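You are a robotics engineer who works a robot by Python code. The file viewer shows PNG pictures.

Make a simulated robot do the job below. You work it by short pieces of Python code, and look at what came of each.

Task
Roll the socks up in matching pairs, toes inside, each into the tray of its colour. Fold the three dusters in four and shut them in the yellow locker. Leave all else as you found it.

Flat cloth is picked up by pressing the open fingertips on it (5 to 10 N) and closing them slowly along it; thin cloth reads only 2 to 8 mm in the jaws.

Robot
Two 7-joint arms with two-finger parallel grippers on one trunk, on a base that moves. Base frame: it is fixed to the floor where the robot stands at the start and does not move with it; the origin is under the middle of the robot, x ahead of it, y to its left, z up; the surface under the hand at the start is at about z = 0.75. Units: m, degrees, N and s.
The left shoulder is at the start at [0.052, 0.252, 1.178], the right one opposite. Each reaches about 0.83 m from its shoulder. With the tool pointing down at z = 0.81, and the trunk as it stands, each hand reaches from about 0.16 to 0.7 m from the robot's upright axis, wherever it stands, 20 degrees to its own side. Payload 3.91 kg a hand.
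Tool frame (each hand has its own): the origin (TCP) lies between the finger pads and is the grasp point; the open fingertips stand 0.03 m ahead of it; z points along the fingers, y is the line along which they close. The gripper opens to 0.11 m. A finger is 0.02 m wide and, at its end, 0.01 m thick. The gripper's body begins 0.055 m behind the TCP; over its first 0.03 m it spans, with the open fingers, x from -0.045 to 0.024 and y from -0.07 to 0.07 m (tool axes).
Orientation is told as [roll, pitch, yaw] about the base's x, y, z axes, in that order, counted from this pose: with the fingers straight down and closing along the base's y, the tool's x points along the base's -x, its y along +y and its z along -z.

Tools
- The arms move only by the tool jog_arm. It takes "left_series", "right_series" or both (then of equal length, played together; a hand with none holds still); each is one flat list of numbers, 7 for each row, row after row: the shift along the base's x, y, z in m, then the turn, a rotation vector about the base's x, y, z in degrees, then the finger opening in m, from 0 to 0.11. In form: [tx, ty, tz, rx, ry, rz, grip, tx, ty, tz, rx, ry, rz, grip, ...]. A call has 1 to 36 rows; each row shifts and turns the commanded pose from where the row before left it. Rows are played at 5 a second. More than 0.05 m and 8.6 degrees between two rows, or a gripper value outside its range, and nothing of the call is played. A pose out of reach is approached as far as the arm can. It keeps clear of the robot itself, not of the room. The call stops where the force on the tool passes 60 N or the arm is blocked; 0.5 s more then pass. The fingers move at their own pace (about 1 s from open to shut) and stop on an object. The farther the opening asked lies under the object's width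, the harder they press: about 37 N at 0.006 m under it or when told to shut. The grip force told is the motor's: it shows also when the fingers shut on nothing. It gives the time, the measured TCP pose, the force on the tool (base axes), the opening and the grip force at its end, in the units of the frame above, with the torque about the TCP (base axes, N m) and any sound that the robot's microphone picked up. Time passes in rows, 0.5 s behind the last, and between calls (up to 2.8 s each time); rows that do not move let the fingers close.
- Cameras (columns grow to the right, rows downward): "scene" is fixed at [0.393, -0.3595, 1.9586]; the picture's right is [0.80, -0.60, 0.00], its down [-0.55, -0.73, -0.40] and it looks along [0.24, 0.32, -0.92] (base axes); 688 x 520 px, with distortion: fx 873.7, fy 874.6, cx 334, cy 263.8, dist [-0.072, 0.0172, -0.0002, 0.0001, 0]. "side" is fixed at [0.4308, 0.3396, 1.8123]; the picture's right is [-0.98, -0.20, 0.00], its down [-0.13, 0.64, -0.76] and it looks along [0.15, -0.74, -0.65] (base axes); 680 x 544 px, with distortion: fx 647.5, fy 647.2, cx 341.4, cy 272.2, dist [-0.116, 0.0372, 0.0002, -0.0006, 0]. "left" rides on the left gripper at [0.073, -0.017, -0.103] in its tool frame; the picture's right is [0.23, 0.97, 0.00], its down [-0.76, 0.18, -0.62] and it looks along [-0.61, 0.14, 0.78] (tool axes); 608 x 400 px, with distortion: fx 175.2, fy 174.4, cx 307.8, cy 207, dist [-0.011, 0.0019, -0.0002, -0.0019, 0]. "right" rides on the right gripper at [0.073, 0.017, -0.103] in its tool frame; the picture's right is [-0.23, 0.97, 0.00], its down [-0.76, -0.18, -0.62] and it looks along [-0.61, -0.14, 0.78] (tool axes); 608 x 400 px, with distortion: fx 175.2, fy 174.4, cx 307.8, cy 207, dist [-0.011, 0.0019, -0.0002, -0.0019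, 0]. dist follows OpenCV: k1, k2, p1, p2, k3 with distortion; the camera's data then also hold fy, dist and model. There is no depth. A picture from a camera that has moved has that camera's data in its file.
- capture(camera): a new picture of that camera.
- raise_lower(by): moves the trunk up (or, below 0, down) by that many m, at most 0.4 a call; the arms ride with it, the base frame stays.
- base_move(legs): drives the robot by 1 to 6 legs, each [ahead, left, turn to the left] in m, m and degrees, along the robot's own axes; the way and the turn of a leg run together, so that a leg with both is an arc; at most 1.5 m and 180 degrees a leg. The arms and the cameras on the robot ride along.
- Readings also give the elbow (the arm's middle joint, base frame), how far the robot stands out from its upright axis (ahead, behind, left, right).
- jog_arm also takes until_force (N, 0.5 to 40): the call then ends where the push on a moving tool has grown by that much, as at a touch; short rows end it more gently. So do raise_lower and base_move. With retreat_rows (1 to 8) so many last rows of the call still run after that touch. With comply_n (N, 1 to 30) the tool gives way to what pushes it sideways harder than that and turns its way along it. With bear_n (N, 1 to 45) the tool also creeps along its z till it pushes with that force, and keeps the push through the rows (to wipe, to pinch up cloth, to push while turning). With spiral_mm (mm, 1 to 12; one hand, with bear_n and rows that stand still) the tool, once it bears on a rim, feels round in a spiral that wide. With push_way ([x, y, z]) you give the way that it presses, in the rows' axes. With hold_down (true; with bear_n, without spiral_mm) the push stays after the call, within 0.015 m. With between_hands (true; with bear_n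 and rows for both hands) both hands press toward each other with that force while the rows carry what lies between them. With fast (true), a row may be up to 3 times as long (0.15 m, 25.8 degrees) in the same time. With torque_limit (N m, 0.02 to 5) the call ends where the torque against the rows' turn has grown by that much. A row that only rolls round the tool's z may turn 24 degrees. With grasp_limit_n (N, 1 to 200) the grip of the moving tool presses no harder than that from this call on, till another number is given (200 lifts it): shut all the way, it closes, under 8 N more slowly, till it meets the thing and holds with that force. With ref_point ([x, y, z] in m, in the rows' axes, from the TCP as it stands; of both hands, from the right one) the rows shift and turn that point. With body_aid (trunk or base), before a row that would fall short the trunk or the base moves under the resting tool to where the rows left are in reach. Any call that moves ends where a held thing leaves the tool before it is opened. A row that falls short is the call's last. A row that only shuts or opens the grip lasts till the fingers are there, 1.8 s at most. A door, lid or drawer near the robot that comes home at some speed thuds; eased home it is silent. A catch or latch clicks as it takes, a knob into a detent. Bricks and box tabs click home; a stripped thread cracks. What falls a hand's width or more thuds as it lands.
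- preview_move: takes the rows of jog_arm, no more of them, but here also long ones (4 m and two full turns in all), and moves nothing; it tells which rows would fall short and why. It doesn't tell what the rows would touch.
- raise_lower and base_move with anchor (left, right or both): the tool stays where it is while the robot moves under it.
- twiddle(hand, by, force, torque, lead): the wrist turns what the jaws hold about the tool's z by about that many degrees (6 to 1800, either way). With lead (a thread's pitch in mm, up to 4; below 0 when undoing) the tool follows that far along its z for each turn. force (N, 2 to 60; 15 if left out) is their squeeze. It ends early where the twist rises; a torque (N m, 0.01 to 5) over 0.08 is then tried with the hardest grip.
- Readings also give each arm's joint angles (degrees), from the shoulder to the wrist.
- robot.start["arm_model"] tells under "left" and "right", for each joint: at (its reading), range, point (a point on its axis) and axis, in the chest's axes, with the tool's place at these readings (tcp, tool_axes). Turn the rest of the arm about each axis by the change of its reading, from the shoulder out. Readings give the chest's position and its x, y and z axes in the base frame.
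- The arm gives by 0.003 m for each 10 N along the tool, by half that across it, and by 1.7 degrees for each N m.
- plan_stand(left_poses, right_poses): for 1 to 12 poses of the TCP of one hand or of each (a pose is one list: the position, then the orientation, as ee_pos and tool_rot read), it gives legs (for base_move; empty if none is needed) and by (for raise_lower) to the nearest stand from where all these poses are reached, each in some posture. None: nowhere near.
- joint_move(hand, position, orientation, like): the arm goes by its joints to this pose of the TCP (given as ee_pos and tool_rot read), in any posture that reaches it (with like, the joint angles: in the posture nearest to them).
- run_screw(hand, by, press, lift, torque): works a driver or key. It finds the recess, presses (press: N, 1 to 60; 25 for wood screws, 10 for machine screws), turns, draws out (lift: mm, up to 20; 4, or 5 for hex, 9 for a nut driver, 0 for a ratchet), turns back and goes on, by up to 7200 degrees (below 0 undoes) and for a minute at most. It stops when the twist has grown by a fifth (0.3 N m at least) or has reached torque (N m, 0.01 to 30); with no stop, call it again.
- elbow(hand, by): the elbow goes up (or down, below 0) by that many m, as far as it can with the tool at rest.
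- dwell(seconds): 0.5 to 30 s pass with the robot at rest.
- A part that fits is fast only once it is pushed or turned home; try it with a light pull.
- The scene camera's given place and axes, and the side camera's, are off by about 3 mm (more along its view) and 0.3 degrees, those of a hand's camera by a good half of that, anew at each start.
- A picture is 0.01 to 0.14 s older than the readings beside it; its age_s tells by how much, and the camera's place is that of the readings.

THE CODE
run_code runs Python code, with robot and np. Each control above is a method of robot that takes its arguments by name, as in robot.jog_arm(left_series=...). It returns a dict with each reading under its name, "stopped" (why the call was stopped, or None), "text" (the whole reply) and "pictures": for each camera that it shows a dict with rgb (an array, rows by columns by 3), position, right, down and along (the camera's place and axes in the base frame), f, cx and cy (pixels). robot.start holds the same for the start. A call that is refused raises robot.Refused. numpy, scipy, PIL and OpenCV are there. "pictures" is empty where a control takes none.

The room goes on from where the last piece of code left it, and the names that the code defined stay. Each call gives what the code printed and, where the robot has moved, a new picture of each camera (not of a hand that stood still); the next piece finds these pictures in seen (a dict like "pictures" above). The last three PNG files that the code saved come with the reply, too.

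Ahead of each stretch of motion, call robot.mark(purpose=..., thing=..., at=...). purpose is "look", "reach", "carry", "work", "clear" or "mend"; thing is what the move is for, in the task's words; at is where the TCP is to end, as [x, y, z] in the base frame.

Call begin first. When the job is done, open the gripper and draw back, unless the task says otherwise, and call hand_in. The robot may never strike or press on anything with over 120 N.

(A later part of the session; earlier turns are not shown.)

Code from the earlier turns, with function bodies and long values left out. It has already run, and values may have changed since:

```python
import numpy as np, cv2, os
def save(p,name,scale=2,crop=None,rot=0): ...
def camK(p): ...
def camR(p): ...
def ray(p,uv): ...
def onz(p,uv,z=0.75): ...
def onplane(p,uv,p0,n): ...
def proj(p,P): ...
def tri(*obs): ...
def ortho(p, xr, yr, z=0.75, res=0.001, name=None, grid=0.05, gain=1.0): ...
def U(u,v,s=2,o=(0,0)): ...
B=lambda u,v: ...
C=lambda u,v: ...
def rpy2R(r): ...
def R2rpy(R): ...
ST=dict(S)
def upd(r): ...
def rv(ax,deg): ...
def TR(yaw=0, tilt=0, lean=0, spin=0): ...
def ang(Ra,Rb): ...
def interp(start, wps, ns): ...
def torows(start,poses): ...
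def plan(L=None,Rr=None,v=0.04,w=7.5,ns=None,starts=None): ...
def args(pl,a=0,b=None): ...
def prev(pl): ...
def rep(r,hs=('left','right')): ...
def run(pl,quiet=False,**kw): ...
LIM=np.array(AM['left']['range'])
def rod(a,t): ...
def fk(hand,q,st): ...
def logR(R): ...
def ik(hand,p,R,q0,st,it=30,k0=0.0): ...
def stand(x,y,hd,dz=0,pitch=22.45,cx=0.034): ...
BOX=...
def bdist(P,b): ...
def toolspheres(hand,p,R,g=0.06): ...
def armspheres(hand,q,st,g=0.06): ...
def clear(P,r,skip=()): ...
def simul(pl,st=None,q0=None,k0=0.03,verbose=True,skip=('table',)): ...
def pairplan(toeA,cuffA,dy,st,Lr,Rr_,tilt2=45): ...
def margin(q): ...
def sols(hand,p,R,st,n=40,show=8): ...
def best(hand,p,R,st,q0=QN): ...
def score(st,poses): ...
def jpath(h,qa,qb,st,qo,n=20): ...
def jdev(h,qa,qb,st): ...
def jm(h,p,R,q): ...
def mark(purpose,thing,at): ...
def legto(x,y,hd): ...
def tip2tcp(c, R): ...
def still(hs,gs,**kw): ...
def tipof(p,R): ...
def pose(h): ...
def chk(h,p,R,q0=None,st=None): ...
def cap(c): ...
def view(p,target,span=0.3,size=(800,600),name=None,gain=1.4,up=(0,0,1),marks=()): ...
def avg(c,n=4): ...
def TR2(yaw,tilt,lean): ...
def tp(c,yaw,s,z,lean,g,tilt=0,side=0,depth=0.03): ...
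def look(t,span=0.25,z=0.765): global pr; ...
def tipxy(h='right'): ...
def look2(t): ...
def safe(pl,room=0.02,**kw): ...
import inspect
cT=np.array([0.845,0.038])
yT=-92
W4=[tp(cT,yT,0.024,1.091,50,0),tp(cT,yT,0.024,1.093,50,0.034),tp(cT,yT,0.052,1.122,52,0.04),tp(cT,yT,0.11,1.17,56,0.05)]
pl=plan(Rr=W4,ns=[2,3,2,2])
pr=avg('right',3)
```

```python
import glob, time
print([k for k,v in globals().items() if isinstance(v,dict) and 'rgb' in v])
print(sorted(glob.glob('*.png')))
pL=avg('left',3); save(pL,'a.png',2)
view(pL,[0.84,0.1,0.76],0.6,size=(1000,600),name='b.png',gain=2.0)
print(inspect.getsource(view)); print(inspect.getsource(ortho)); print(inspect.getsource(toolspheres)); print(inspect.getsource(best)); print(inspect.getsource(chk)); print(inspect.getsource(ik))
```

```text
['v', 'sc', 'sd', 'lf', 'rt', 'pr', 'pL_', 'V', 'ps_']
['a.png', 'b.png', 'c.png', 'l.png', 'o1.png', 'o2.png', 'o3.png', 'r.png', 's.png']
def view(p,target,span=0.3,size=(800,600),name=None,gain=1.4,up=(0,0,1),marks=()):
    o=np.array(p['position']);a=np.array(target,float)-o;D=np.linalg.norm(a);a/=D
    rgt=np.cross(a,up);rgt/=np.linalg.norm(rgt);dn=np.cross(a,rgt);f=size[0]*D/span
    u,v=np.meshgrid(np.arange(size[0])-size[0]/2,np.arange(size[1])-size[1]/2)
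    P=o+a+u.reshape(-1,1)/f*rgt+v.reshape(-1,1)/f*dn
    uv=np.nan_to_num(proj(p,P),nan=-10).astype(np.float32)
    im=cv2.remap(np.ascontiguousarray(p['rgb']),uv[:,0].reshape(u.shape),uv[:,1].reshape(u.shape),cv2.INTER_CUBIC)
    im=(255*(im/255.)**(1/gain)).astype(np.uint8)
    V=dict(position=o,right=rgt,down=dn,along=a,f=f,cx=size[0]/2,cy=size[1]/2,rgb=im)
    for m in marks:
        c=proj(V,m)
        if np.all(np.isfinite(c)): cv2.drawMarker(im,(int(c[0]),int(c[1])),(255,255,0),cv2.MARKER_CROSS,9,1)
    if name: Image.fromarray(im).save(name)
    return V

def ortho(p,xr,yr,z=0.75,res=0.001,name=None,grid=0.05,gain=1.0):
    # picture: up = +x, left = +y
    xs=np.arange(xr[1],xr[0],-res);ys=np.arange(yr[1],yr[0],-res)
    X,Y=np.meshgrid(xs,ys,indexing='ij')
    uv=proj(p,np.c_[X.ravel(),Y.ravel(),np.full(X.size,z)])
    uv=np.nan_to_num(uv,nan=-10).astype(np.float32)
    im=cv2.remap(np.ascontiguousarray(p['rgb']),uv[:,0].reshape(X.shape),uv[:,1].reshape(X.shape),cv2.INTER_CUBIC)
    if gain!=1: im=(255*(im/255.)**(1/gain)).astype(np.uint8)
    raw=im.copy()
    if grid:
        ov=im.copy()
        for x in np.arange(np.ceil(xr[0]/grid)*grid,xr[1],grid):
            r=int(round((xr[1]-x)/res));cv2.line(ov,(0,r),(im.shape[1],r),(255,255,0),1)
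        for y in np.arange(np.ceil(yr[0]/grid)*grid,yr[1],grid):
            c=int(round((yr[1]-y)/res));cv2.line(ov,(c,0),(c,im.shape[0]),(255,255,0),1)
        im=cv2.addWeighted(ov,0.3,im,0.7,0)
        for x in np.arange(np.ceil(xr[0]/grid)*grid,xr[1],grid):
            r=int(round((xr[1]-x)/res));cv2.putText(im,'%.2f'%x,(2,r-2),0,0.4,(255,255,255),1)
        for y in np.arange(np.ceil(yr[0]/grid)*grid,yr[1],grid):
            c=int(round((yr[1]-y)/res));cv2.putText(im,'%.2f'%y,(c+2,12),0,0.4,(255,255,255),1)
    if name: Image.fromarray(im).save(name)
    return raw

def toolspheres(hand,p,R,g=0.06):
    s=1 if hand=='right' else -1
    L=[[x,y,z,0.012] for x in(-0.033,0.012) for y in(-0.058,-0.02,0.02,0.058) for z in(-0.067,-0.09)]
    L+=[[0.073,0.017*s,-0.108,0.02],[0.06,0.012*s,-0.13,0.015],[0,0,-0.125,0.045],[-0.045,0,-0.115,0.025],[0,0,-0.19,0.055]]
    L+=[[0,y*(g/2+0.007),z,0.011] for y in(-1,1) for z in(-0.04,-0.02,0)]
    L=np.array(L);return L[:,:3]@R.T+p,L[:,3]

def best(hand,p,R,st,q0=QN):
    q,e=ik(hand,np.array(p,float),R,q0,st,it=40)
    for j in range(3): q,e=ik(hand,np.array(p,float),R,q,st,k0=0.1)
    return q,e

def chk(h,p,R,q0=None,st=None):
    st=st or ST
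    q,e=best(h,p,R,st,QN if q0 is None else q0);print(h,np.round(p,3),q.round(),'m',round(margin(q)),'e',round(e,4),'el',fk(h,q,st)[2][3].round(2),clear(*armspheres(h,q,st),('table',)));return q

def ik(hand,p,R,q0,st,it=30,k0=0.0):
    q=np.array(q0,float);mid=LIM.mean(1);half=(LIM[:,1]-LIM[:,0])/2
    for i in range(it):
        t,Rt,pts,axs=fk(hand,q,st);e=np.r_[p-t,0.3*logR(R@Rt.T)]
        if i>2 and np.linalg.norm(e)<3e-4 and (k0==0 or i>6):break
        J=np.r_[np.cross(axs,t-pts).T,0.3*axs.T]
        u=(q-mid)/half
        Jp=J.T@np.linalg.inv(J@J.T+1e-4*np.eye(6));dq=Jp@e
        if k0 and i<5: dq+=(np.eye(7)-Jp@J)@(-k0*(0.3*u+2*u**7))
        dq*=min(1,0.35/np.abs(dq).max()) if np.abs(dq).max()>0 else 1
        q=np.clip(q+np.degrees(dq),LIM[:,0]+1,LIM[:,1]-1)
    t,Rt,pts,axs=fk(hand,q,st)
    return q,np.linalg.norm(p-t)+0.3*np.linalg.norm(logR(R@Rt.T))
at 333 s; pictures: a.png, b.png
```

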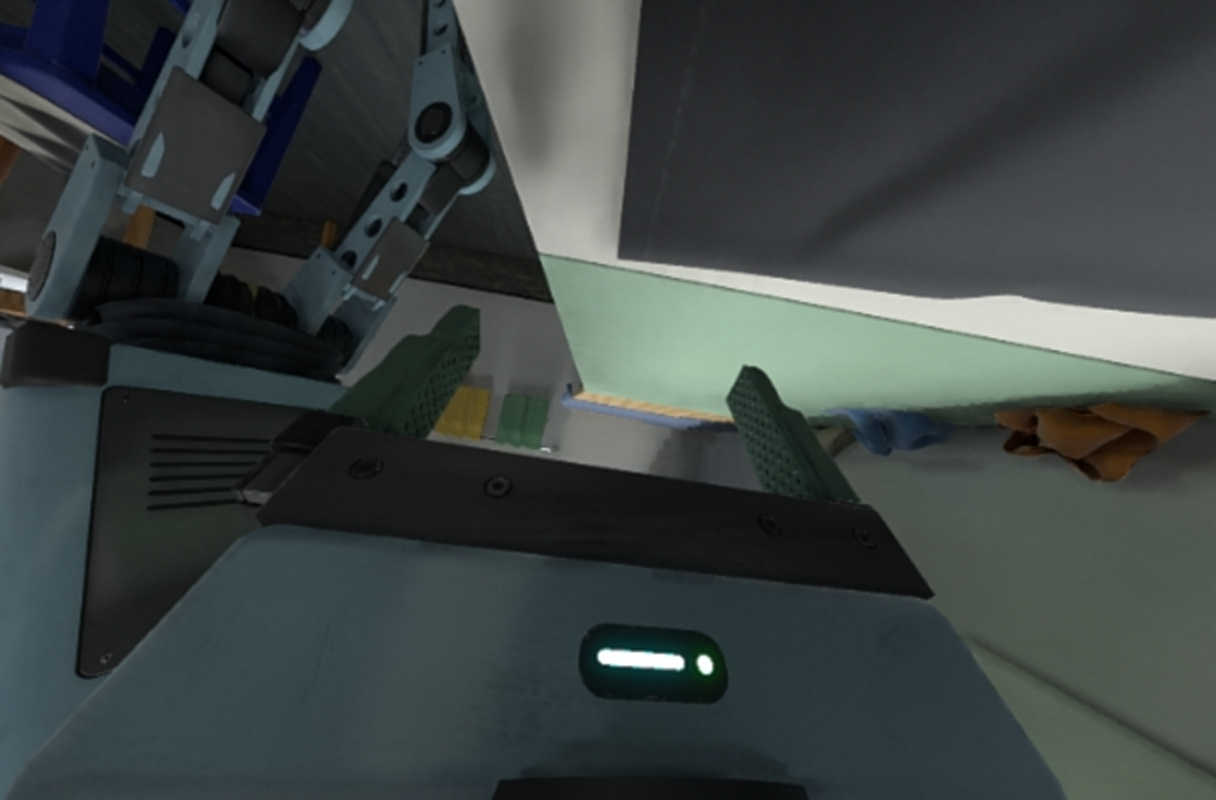

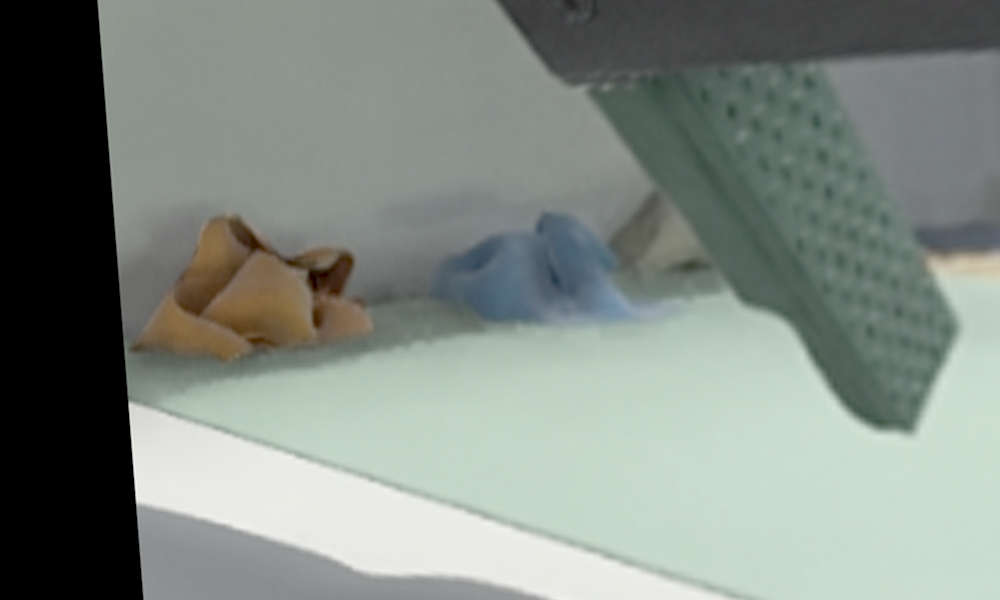

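```python
print(LIM)
for bx,by,dz in((0.12,0.02,0),(0.15,0.02,0),(0.15,0.02,-0.06)):
    st=stand(bx,by,0,dz); print('---',bx,by,dz)
    for h,t,R in(('right',[0.785,-0.02,0.752],TR(10,42)),('right',[0.84,-0.2,0.77],TR(0,45)),('left',[0.86,0.22,0.76],TR(0,45)),
                 ('left',[0.42,0.16,1.05],TR2(-90,25,15)),('right',[0.42,-0.12,1.05],TR2(90,25,-15)),
                 ('left',[0.56,0.16,0.9],TR2(-90,25,20)),('right',[0.56,-0.12,0.9],TR2(90,25,-20)),
                 ('left',[0.41,0.16,0.76],TR2(-90,25,30)),('right',[0.41,-0.12,0.76],TR2(90,25,-30))):
        chk(h,np.array(t)-0.03*R[:,2],R,st=st)
```

```text
[[ -66.  170.]
 [ -23.  147.]
 [-147.  147.]
 [   2.  144.]
 [-164.  164.]
 [-115.  115.]
 [-172.  172.]]
--- 0.12 0.02 0
right [ 0.765 -0.023  0.774] [ 67.   8. -59.  67.  12. -56.  46.] m 31 e 0.0 el [ 0.42 -0.25  0.95] (0.063, 'shelf')
right [ 0.819 -0.2    0.791] [ 68.  22. -52.  65.  18. -49.  42.] m 45 e 0.0 el [ 0.41 -0.34  0.97] (0.046, 'locker')
left [0.839 0.22  0.781] [ 70.  16. -53.  55.  17. -45.  41.] m 39 e 0.0 el [0.43 0.34 0.97] (0.042, 'shelf')
left [0.413 0.173 1.076] [ 94.  60. -51. 143.  92. -83.  -2.] m 1 e 0.118 el [0.36 0.55 1.14] (0.162, 'shelf')
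right [ 0.413 -0.133  1.076] [ 94.  60. -51. 143.  92. -83.  -2.] m 1 e 0.1181 el [ 0.35 -0.51  1.14] (0.098, 'handle')
left [0.551 0.173 0.926] [ 78.  55. -69. 129.  62. -65. -24.] m 15 e 0.0 el [0.36 0.53 1.07] (0.082, 'shelf')
right [ 0.551 -0.133  0.926] [ 78.  55. -69. 129.  62. -65. -24.] m 15 e 0.0 el [ 0.36 -0.49  1.07] (0.051, 'handle')
left [0.396 0.173 0.784] [ 45.  60. -83. 139.   1. -53.  -4.] m 5 e 0.0 el [0.25 0.55 1.  ] (0.294, 'shelf')
right [ 0.396 -0.133  0.784] [ 45.  61. -83. 139.   1. -53.  -4.] m 5 e 0.0 el [ 0.25 -0.51  1.  ] (0.259, 'rshelf')
--- 0.15 0.02 0
right [ 0.765 -0.023  0.774] [ 63.  11. -60.  75.   9. -60.  49.] m 34 e 0.0 el [ 0.43 -0.27  0.94] (0.063, 'shelf')
right [ 0.819 -0.2    0.791] [ 64.  26. -52.  75.  16. -53.  46.] m 49 e 0.0 el [ 0.42 -0.36  0.96] (0.047, 'locker')
left [0.839 0.22  0.781] [ 66.  21. -53.  66.  15. -50.  45.] m 44 e 0.0 el [0.44 0.37 0.96] (0.044, 'shelf')
left [0.413 0.173 1.076] [ 93.  63. -48. 143.  94. -83.   2.] m 1 e 0.1815 el [0.37 0.56 1.14] (0.137, 'shelf')
right [ 0.413 -0.133  1.076] [ 93.  63. -48. 143.  94. -83.   2.] m 1 e 0.1816 el [ 0.37 -0.52  1.14] (0.084, 'handle')
left [0.551 0.173 0.926] [ 76.  57. -69. 134.  59. -66. -20.] m 10 e 0.0 el [0.37 0.54 1.07] (0.082, 'shelf')
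right [ 0.551 -0.133  0.926] [ 76.  57. -69. 135.  59. -66. -20.] m 9 e 0.0 el [ 0.37 -0.5   1.07] (0.051, 'handle')
left [0.396 0.173 0.784] [ 41.  61. -84. 141.  -6. -55.  -2.] m 3 e 0.0 el [0.26 0.55 1.  ] (0.294, 'shelf')
right [ 0.396 -0.133  0.784] [ 41.  61. -84. 142.  -6. -55.  -2.] m 2 e 0.0 el [ 0.26 -0.51  1.  ] (0.255, 'rshelf')
--- 0.15 0.02 -0.06
right [ 0.765 -0.023  0.774] [ 67.  13. -59.  84.  14. -68.  48.] m 36 e 0.0 el [ 0.44 -0.28  0.89] (0.063, 'shelf')
right [ 0.819 -0.2    0.791] [ 67.  29. -51.  83.  20. -61.  45.] m 52 e 0.0 el [ 0.43 -0.37  0.92] (0.054, 'locker')
left [0.839 0.22  0.781] [ 69.  24. -52.  75.  19. -58.  44.] m 47 e 0.0 el [0.44 0.38 0.92] (0.051, 'shelf')
left [0.413 0.173 1.076] [107.  57. -45. 143. 108. -87.   6.] m 1 e 0.111 el [0.4  0.54 1.12] (0.177, 'shelf')
right [ 0.413 -0.133  1.076] [107.  57. -45. 143. 108. -87.   5.] m 1 e 0.111 el [ 0.4  -0.5   1.12] (0.102, 'rshelf')
left [0.551 0.173 0.926] [ 83.  57. -64. 137.  68. -72. -19.] m 7 e 0.0 el [0.39 0.54 1.03] (0.082, 'shelf')
right [ 0.551 -0.133  0.926] [ 83.  57. -64. 137.  68. -72. -19.] m 7 e 0.0 el [ 0.39 -0.5   1.03] (0.051, 'handle')
left [0.396 0.173 0.784] [ 45.  65. -82. 143.   1. -62.  -4.] m 1 e 0.1244 el [0.27 0.56 0.97] (0.297, 'shelf')
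right [ 0.396 -0.133  0.784] [ 45.  66. -82. 143.   1. -62.  -4.] m 1 e 0.125 el [ 0.27 -0.52  0.97] (0.261, 'rshelf')
at 333 s; pictures: none, as the robot has not moved
```

```python
t_,R_,pts,axs=fk('right',np.array(ST['right_joint angles']),ST)
print(np.linalg.norm(pts[3]-pts[1]),np.linalg.norm(pts[5]-pts[3]),np.linalg.norm(t_-pts[5]))
for bx,by,dz in((0.04,0.02,0),(0.06,0.02,0),(0.06,0.02,-0.04)):
    st=stand(bx,by,0,dz); print('---',bx,by,dz)
    for h,t,R in(('right',[0.785,-0.02,0.752],TR(10,42)),('right',[0.84,-0.2,0.77],TR(0,45)),('left',[0.86,0.22,0.76],TR(0,45)),
                 ('left',[0.48,0.16,1.05],TR2(-90,25,20)),('left',[0.48,0.16,1.15],TR2(-90,45,20)),('left',[0.50,0.16,1.12],TR(-20,50)),
                 ('left',[0.58,0.16,0.9],TR2(-90,25,20)),
                 ('left',[0.43,0.16,0.76],TR2(-90,25,30))):
        chk(h,np.array(t)-0.03*R[:,2],R,st=st)
```

```text
0.3342092872294011 0.3086810416857385 0.1900869418072527
--- 0.04 0.02 0
right [ 0.765 -0.023  0.774] [ 79.  -6. -57.  29.  22. -38.  33.] m 17 e 0.0 el [ 0.38 -0.17  1.01] (0.058, 'locker')
right [ 0.819 -0.2    0.791] [ 86.   1. -48.  11.  34. -26.  16.] m 9 e 0.0015 el [ 0.4  -0.22  1.05] (0.033, 'locker')
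left [0.839 0.22  0.781] [  95.    4. -134.   22.   95.  -17.   42.] m 13 e 0.0353 el [0.41 0.27 1.06] (0.037, 'shelf')
left [0.471 0.173 1.076] [ 96.  53. -58. 130.  83. -81. -21.] m 14 e 0.0 el [0.31 0.52 1.13] (0.162, 'shelf')
left [0.473 0.181 1.17 ] [ 94.  57. -44. 123. 104. -73. -33.] m 21 e 0.0 el [0.29 0.54 1.14] (0.198, 'rimF')
left [0.478 0.168 1.139] [ 97.  47. -53. 142.  56. -94.  62.] m 2 e 0.0 el [0.33 0.5  1.13] (0.193, 'shelf')
left [0.571 0.173 0.926] [ 84.  46. -69. 107.  70. -64. -38.] m 37 e 0.0 el [0.32 0.49 1.07] (0.063, 'shelf')
left [0.416 0.173 0.784] [ 59.  56. -81. 127.  20. -48. -13.] m 17 e 0.0 el [0.22 0.53 1.01] (0.276, 'shelf')
--- 0.06 0.02 0
right [ 0.765 -0.023  0.774] [ 75.  -0. -58.  43.  18. -44.  38.] m 23 e 0.0 el [ 0.39 -0.21  0.99] (0.061, 'locker')
right [ 0.819 -0.2    0.791] [ 78.  11. -52.  37.  25. -38.  31.] m 34 e 0.0 el [ 0.4  -0.27  1.  ] (0.04, 'locker')
left [0.839 0.22  0.781] [  91.    2. -113.   15.   81.  -21.   34.] m 13 e 0.011 el [0.42 0.26 1.04] (0.034, 'shelf')
left [0.471 0.173 1.076] [ 95.  54. -58. 134.  83. -81. -18.] m 10 e 0.0 el [0.32 0.53 1.13] (0.162, 'shelf')
left [0.473 0.181 1.17 ] [ 93.  59. -43. 127. 104. -72. -31.] m 17 e 0.0 el [0.3  0.55 1.14] (0.198, 'rimF')
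left [0.478 0.168 1.139] [ 99.  48. -54. 143.  58. -95.  66.] m 1 e 0.0238 el [0.35 0.5  1.14] (0.184, 'shelf')
left [0.571 0.173 0.926] [ 83.  48. -69. 112.  68. -64. -35.] m 32 e 0.0 el [0.33 0.5  1.07] (0.063, 'shelf')
left [0.416 0.173 0.784] [ 56.  57. -81. 129.  16. -49. -11.] m 15 e 0.0 el [0.23 0.53 1.01] (0.276, 'shelf')
--- 0.06 0.02 -0.04
right [ 0.765 -0.023  0.774] [ 76.   3. -58.  52.  19. -52.  39.] m 26 e 0.0 el [ 0.39 -0.22  0.95] (0.063, 'shelf')
right [ 0.819 -0.2    0.791] [ 78.  15. -51.  47.  25. -45.  32.] m 38 e 0.0 el [ 0.39 -0.29  0.97] (0.046, 'locker')
left [0.839 0.22  0.781] [ 83.   6. -51.  29.  27. -38.  27.] m 27 e 0.0 el [0.41 0.28 0.99] (0.04, 'shelf')
left [0.471 0.173 1.076] [101.  53. -56. 132.  89. -84. -17.] m 12 e 0.0 el [0.33 0.52 1.11] (0.162, 'shelf')
left [0.473 0.181 1.17 ] [ 99.  56. -41. 124. 107. -77. -28.] m 20 e 0.0 el [0.32 0.54 1.11] (0.198, 'rimF')
left [0.478 0.168 1.139] [108.  47. -55. 142.  66. -95.  67.] m 2 e 0.0 el [0.36 0.5  1.14] (0.193, 'shelf')
left [0.571 0.173 0.926] [ 86.  48. -66. 113.  72. -68. -34.] m 31 e 0.0 el [0.34 0.5  1.04] (0.063, 'shelf')
left [0.416 0.173 0.784] [ 59.  59. -79. 135.  22. -53. -11.] m 9 e 0.0 el [0.24 0.54 0.98] (0.276, 'shelf')
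at 333 s; pictures: none, as the robot has not moved
```

```python
NS=(0.065,0.04,0.0)
def rel(p,R,to=NS):
    x0,y0,h0=ST['robot x, y, heading'];Q=rv([0,0,1],h0-to[2])
    return Q@(np.array(p,float)-[to[0],to[1],0])+[x0,y0,0],Q@R
pR,RR=rel([0.62,-0.055,0.885],TR(10,36)); pLl,RL=rel([0.47,0.29,0.90],TR(-70,32))
print(pR,pLl)
p0,R0_=pose('right')
from scipy.spatial.transform import Rotation as Rot, Slerp
def sl(Ra,Rb,t): return Slerp([0,1],Rot.from_matrix([Ra,Rb]))(t).as_matrix()
WR=[([0.60,0.10,1.16],sl(R0_,RR,0.2),0.045),([0.55,0.17,1.03],sl(R0_,RR,0.6),0.04),(pR,RR,0.035)]
l0,L0=pose('left')
WL=[(l0+(pLl-l0)*0.2+[0,0,0.01],sl(L0,RL,0.2),0.09),(l0+(pLl-l0)*0.6+[0,0,0.01],sl(L0,RL,0.6),0.06),(pLl,RL,0.035)]
pl=plan(L=WL,Rr=WR,v=0.045,w=8); print(pl['ns']); simul(pl)
print(legto(*NS))
```

```text
[0.54907359 0.23154016 0.885     ] [0.28586831 0.50033001 0.9       ]
[4, 6, 6]
3 left [ 83.  44. -76.  84. 115. -70. -81.] el [0.1  0.65 1.06]
3 right [  85.   32.  -39.  122.   23. -113.  127.] el [ 0.45 -0.15  1.07]
9 left [ 77.  60. -70. 108. 102. -59. -53.] el [0.01 0.69 1.08]
9 right [ 81.  36. -59. 125.  27. -96. 103.] el [ 0.44 -0.17  1.04]
15 left [ 71.  74. -66. 125.  84. -53. -25.] el [-0.06  0.7   1.11]
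15 right [ 80.  30. -75. 105.  31. -78.  63.] el [ 0.43 -0.13  1.02]
{'left err': (np.float64(0.0), 15), 'left room': (0.196, 'lshelf', 0), 'left table': (0.096, 0), 'right err': (np.float64(0.0), 15), 'right room': (0.066, 'rimF', 0), 'right table': (0.159, 15), 'arms': (0.289, 15)}
[0.05253053992063316, -0.09384242614160838, -20.9]
at 333 s; pictures: none, as the robot has not moved
```

```python
pLl,RL=rel([0.52,0.27,0.90],TR(-70,32))
WR=[([0.61,0.10,1.14],sl(R0_,RR,0.17),0.045),([0.555,0.17,1.02],sl(R0_,RR,0.6),0.04),(pR,RR,0.035)]
WL=[(l0+(pLl-l0)*0.2+[0,0,0.01],sl(L0,RL,0.2),0.09),(l0+(pLl-l0)*0.6+[0,0,0.01],sl(L0,RL,0.6),0.06),(pLl,RL,0.035)]
pl=safe(plan(L=WL,Rr=WR,v=0.045,w=8)); simul(pl)
mark('reach','blue duster',[0.62,-0.055,0.885])
run(pl)
r=upd(robot.base_move(legs=[legto(*NS)])); rep(r,('left','right')); print(ST['robot x, y, heading'],ST['chest position'])
pr=avg('right',3); pL=avg('left',3)
view(pr,[0.84,0.02,0.77],0.3,size=(900,600),name='a.png',gain=2.0)
view(pr,[0.86,-0.2,0.77],0.3,size=(900,600),name='b.png',gain=2.0)
view(pr,[0.87,0.22,0.77],0.3,size=(900,600),name='c.png',gain=2.0)
```

```text
{'left err': (np.float64(0.0), 15), 'left room': (0.197, 'lshelf', 0), 'left table': (0.099, 0), 'right err': (np.float64(0.0), 15), 'right room': (0.059, 'rimF', 0), 'right table': (0.159, 15), 'arms': (0.255, 15)}
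2 left [ 84.  43. -78.  82. 116. -70. -82.] el [0.11 0.65 1.06]
2 right [  82.   32.  -38.  121.   19. -111.  129.] el [ 0.44 -0.15  1.05]
9 left [ 79.  55. -70. 101. 102. -61. -54.] el [0.04 0.68 1.07]
9 right [ 78.  36. -57. 124.  25. -95. 100.] el [ 0.43 -0.17  1.03]
15 left [ 76.  64. -67. 116.  85. -57. -25.] el [-0.01  0.7   1.09]
15 right [ 79.  29. -73. 105.  31. -79.  61.] el [ 0.43 -0.13  1.02]
{'left err': (np.float64(0.0), 15), 'left room': (0.197, 'lshelf', 0), 'left table': (0.099, 0), 'right err': (np.float64(0.0), 15), 'right room': (0.059, 'rimF', 0), 'right table': (0.159, 15), 'arms': (0.255, 15)}
t 336.4 stopped: None
  left [0.3392 0.4994 0.9011] [-0.1, -32.3, -49.2] F [-0.5, -1.2, -0.4] gap 0.035 0.0 q [95.4, 66.2, -91.1, 116.1, 89.7, -48.1, -25.0] el [-0.0, 0.703, 1.1311]
  right [0.5492 0.2328 0.8845] [0.0, -35.9, 30.7] F [0.6, 0.8, 1.0] gap 0.0353 0.0 q [80.2, 29.5, -74.6, 104.9, 31.4, -77.7, 62.5] el [0.433, -0.1318, 1.024]
  >> left joints allow a turn about the tool's z of: [140.0, -190.0]
  >> right joints allow a turn about the tool's z of: [170.0, -290.0]
  wall 14.0
t 338.0 stopped: None
  left [0.5198 0.2703 0.9008] [-0.1, -32.3, -70.1] F [-0.6, -0.5, -0.5] gap 0.035 0.1 q [95.4, 66.1, -91.1, 116.0, 89.7, -48.2, -25.1] el [0.2761, 0.5809, 1.1312]
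  right [ 0.6208 -0.0539  0.8855] [0.1, -35.9, 9.7] F [0.8, 0.4, 0.8] gap 0.0353 0.0 q [80.2, 29.5, -74.5, 105.0, 31.4, -77.8, 62.7] el [0.383, -0.3538, 1.0241]
[0.0668, 0.0373, 0.2] [0.1025, 0.0375, 1.1865]
at 338 s; pictures: scene, right, left, side, a.png, b.png, c.png
```

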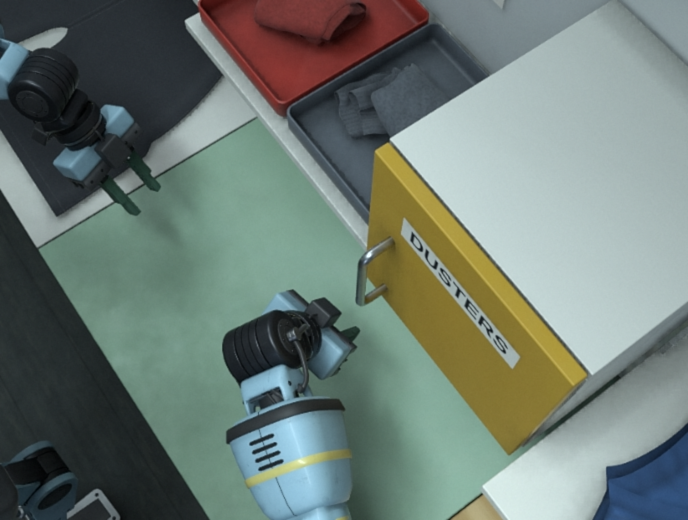

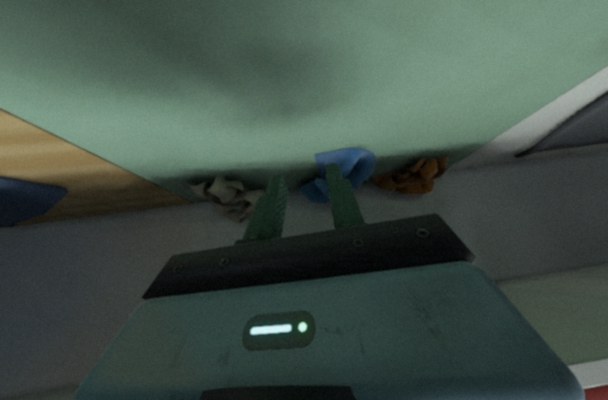

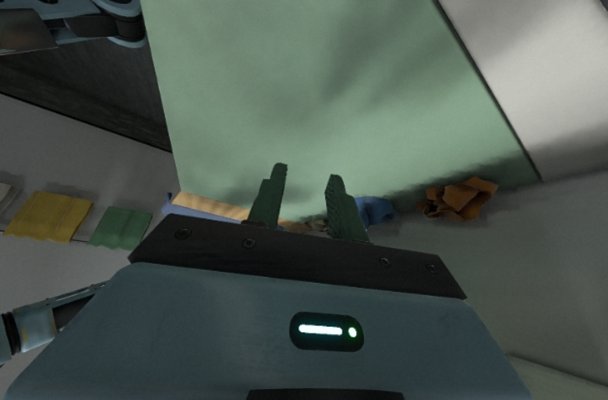

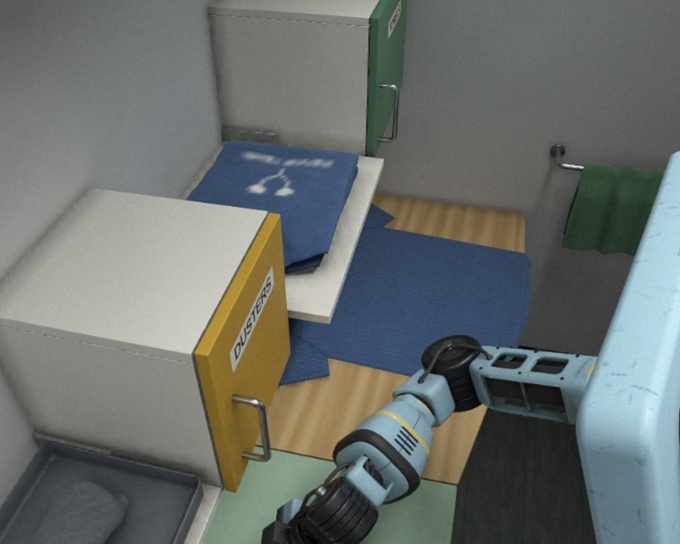

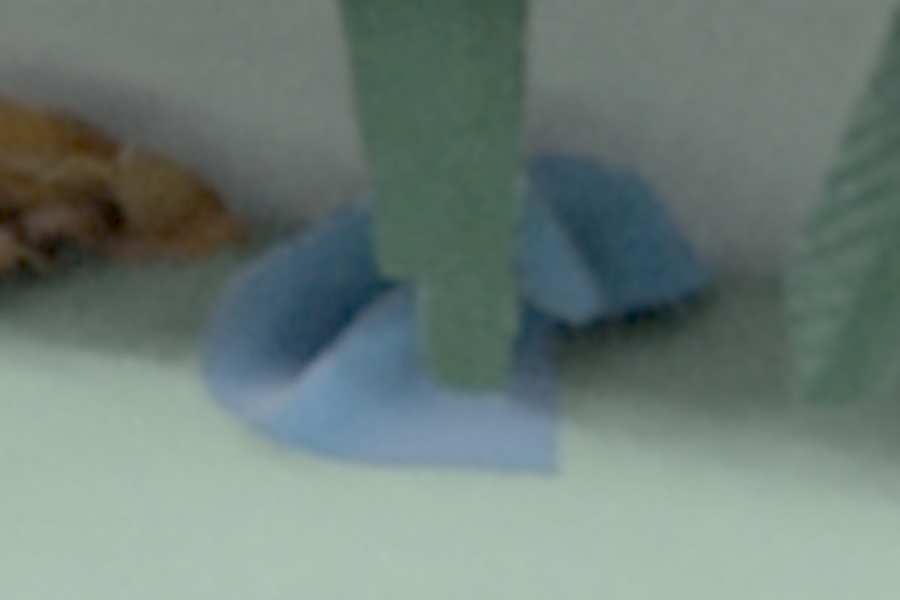

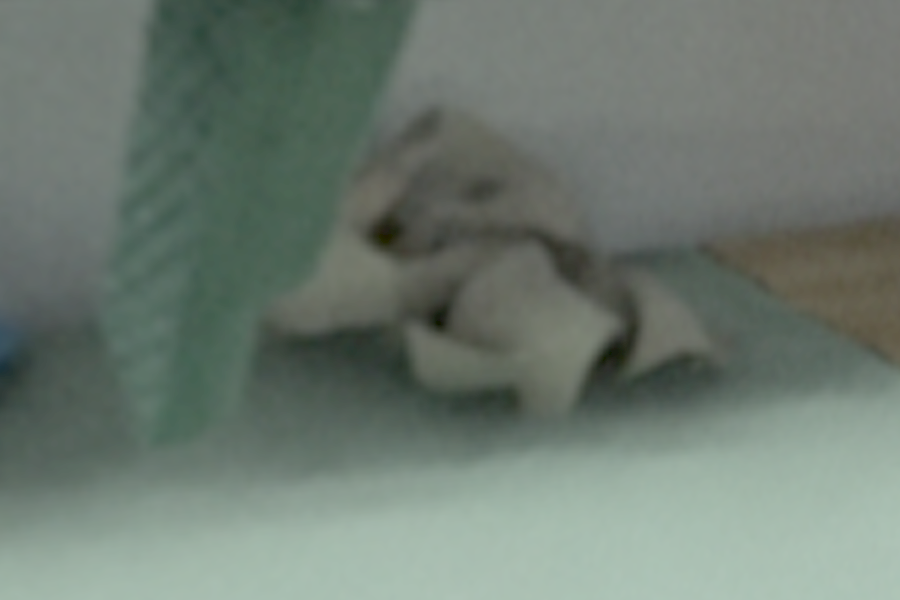

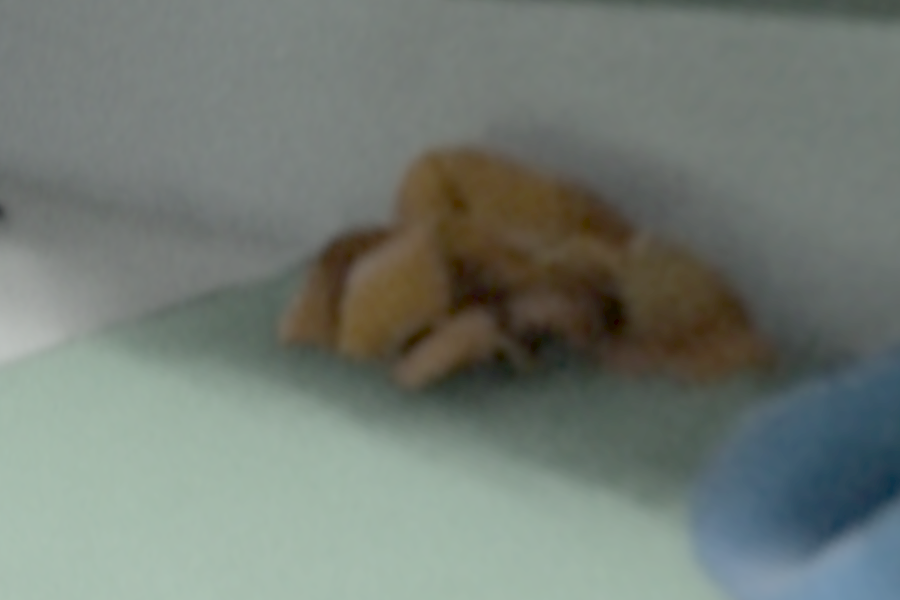

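```python
prB=pr
ortho(pr,(0.72,0.93),(-0.12,0.14),z=0.753,name='o1.png',res=0.0003,gain=2.0,grid=0.02)
Vb=view(pr,[0.84,0.02,0.77],0.3,size=(900,600),gain=2.0)
for uv in((558,470),(556,380),(400,466),(340,460)): print(uv,onz(Vb,uv,0.753).round(4))
sc=avg('scene',2); save(sc,'a.png',3,crop=(230,0,500,170))
```

```text
(558, 470) [ 0.7712 -0.0264  0.753 ]
(556, 380) [ 0.8235 -0.0185  0.753 ]
(400, 466) [0.7634 0.0169 0.753 ]
(340, 460) [0.7627 0.0342 0.753 ]
at 338 s; pictures: o1.png, a.png
```

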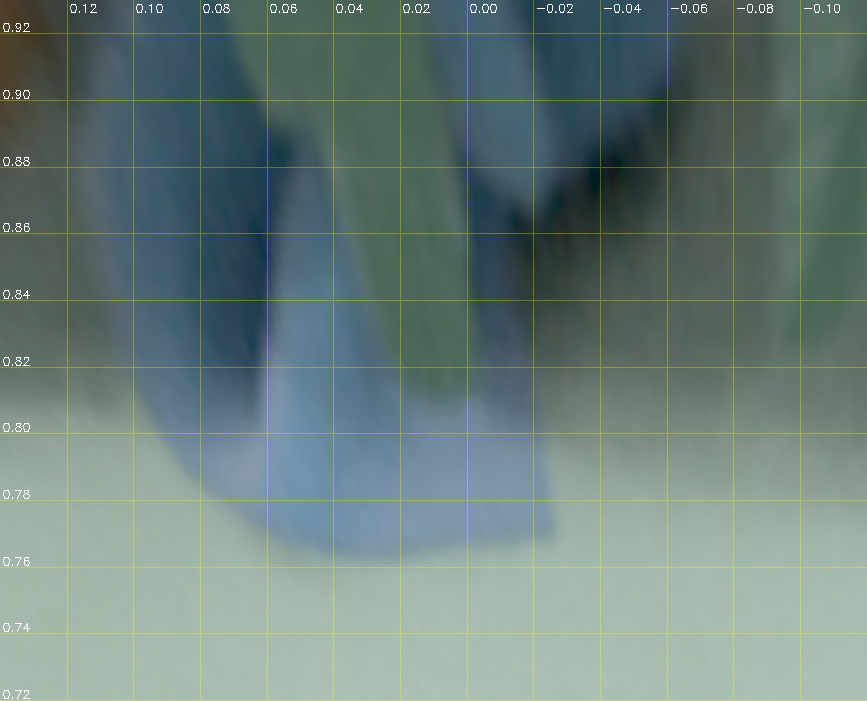

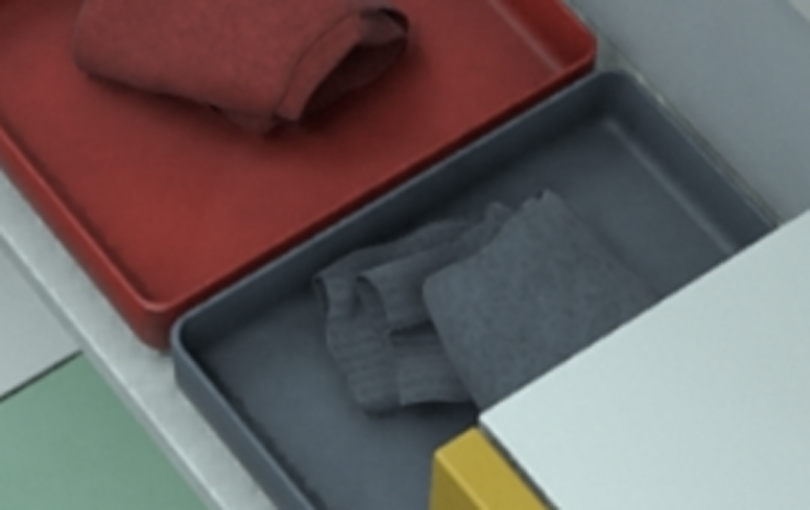

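```python
s0=robot.start['pictures']['scene']
ortho(s0,(0.35,0.78),(-0.35,0.36),z=0.755,name='o1.png',res=0.0008,gain=1.4,grid=0.05)
sc=avg('scene',3); sd=avg('side',3)
ortho(sc,(0.68,0.94),(-0.07,0.35),z=1.07,name='o2.png',res=0.0004,gain=1.8,grid=0.02)
view(sd,[0.82,0.05,1.07],0.3,size=(800,600),name='a.png',gain=2.0)
```

```text
at 338 s; pictures: o1.png, o2.png, a.png
```

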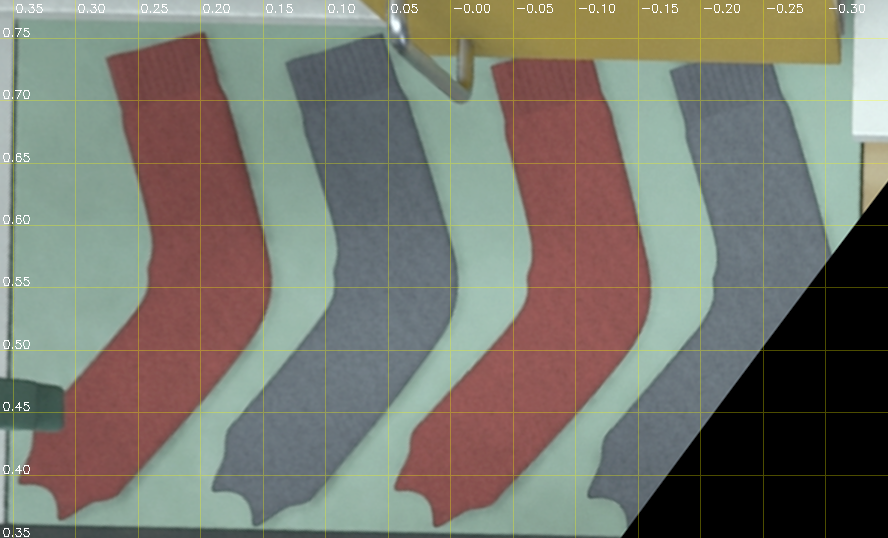

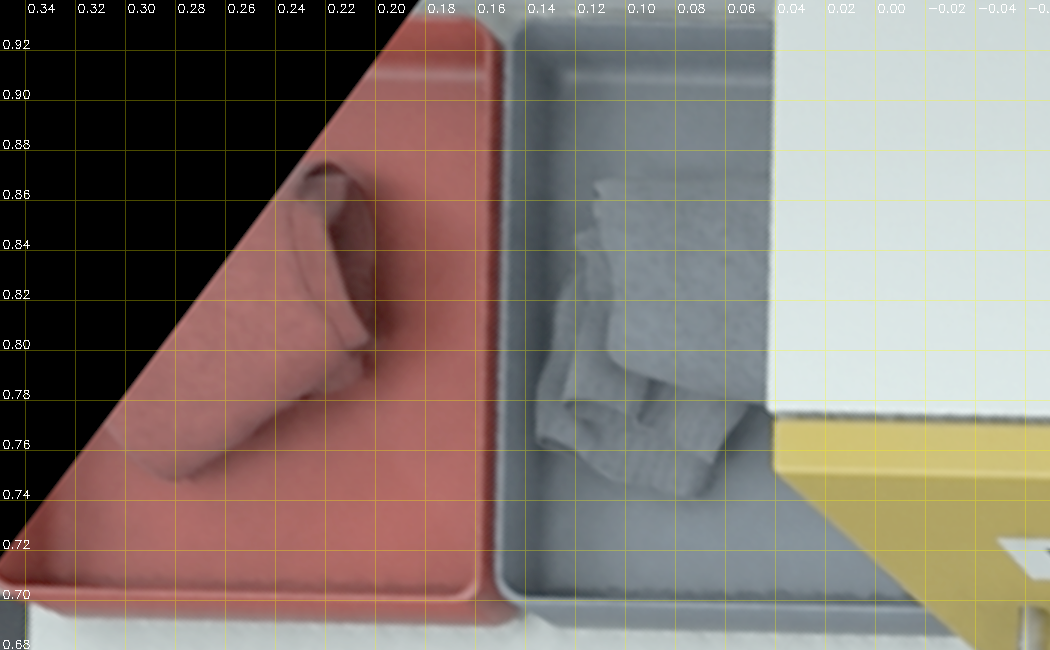

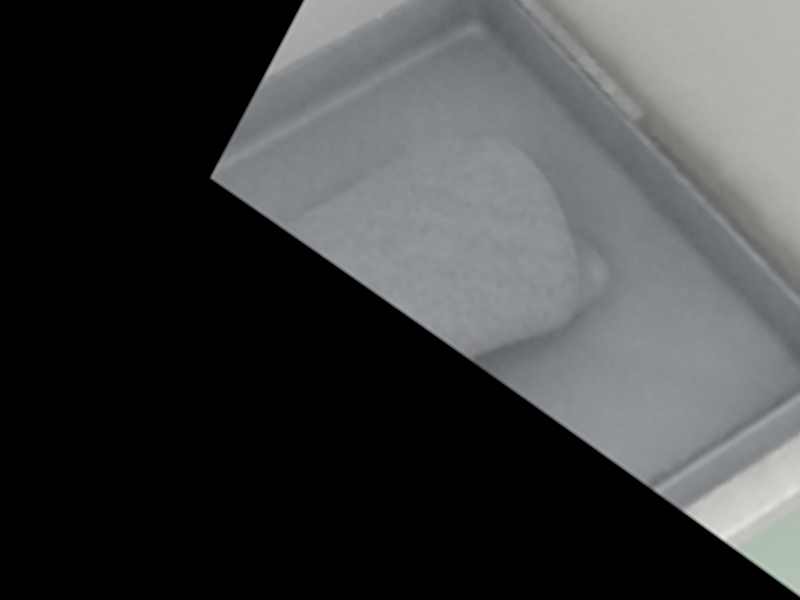

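```python
def hv(a): return np.array([np.cos(np.radians(a)),np.sin(np.radians(a)),0])
cB=np.array([0.7712,-0.0264,0.76])+0.018*hv(9)+0.016*hv(99)
Rp=TR(9,42)
p1=tip2tcp(cB,Rp)
WR=[(p1+[-0.03,-0.005,0.035],Rp,0.035),(p1,Rp,0.035)]
pl=safe(plan(Rr=WR,ns=[4,3])); simul(pl)
mark('reach','blue duster',p1)
run(pl)
pr=avg('right',3)
ortho(pr,(0.73,0.87),(-0.08,0.08),z=0.753,name='o1.png',res=0.0002,gain=2.0,grid=0.02)
view(pr,[0.84,0.0,0.77],0.3,size=(900,600),name='a.png',gain=2.0)
```

```text
{'right err': (np.float64(0.0), 6), 'right room': (0.025, 'locker', 2), 'right table': (0.05, 6), 'arms': (0.25, 1)}
3 right [ 80.  12. -73.  66.  25. -56.  53.] el [ 0.4  -0.25  1.01]
6 right [ 79.   4. -70.  47.  25. -46.  47.] el [ 0.41 -0.21  1.01]
{'right err': (np.float64(0.0), 6), 'right room': (0.025, 'locker', 2), 'right table': (0.05, 6), 'arms': (0.25, 1)}
t 339.9 stopped: None
  right [ 0.7737 -0.0113  0.7879] [0.1, -42.1, 9.2] F [1.2, 0.3, 0.5] gap 0.0353 0.1 q [81.2, 4.3, -75.8, 46.9, 28.0, -44.3, 49.4] el [0.4118, -0.2121, 1.013]
  >> right joints allow a turn about the tool's z of: [160.0, -250.0]
  wall 1.6
at 340 s; pictures: scene, right, side, o1.png, a.png
```

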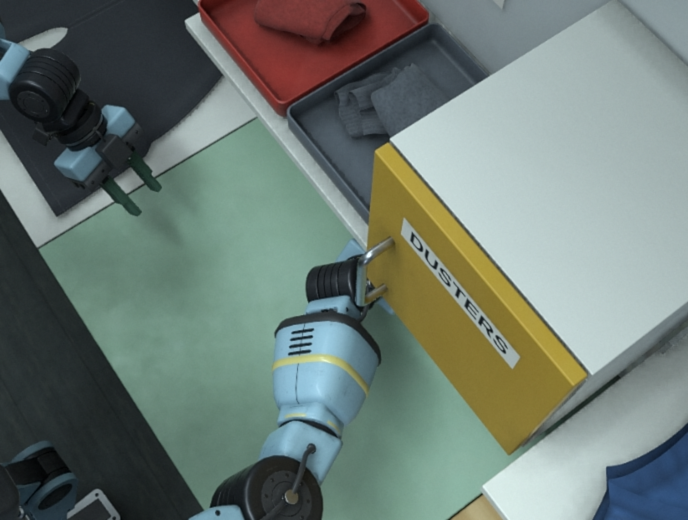

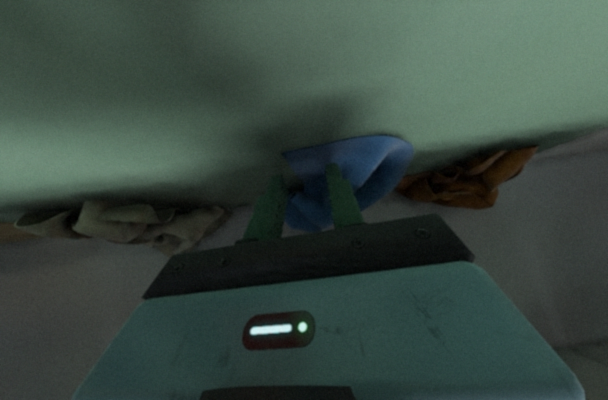

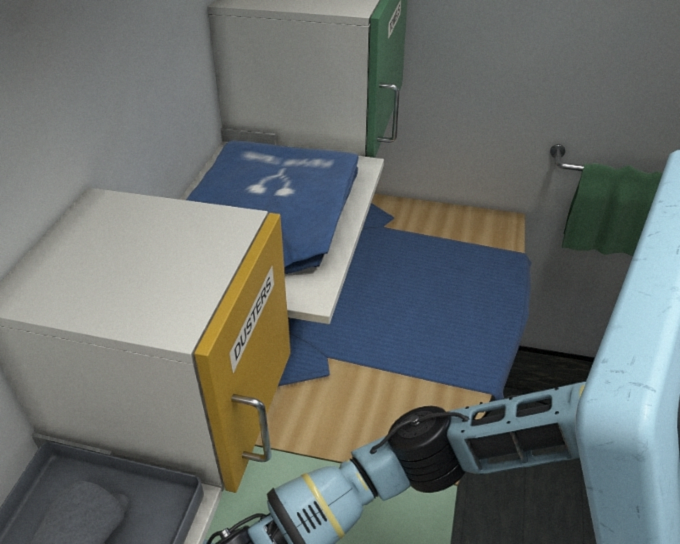

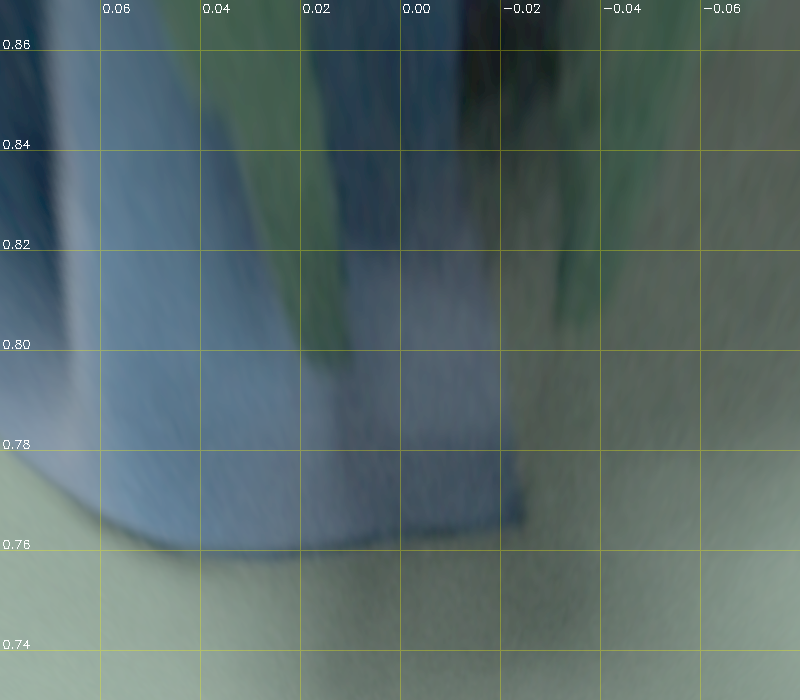

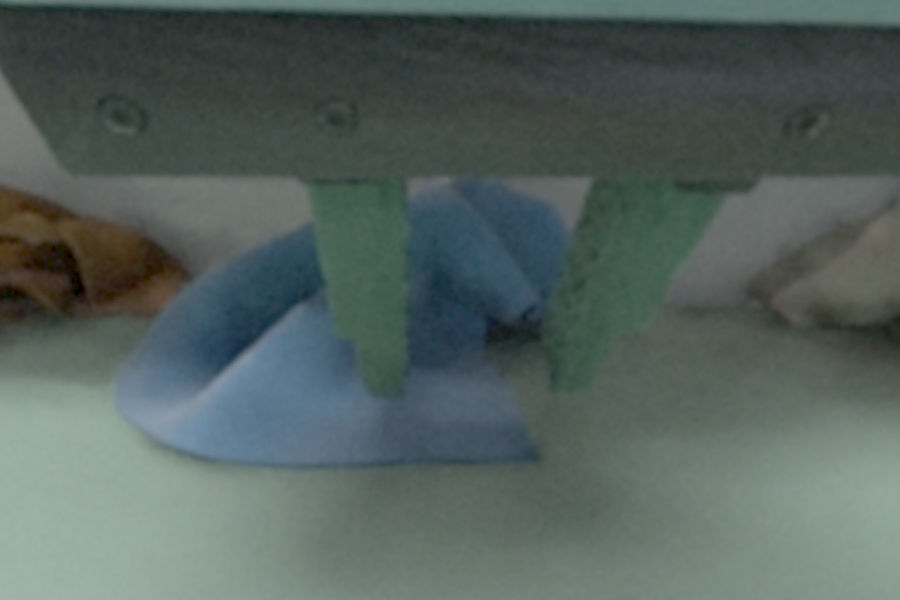

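```python
def pinch(hs,g,n0=4,step=0.008,bear=7):
    gs=[g]*n0+[max(0,round(x,4)) for x in np.arange(g-step,0,-step)]+[0,0]
    t0=time.time();r=still(hs,gs,bear_n=bear,push_way=[0,0,-1]);print('  wall %.1f'%(time.time()-t0));return r
pinch(('right',),0.035)
pr=avg('right',3)
view(pr,[0.80,0.0,0.76],0.2,size=(900,600),name='a.png',gain=2.0)
```

```text
t 347.4 stopped: None
  right [ 0.774  -0.0107  0.7782] [0.3, -42.2, 8.8] F [1.9, 0.5, 6.2] gap 0.0017 0.1 q [80.6, 3.0, -75.5, 44.1, 27.5, -42.5, 49.2] el [0.41, -0.2041, 1.01]
  >> right joints allow a turn about the tool's z of: [160.0, -250.0]
  wall 15.7
at 347 s; pictures: scene, right, side, a.png
```

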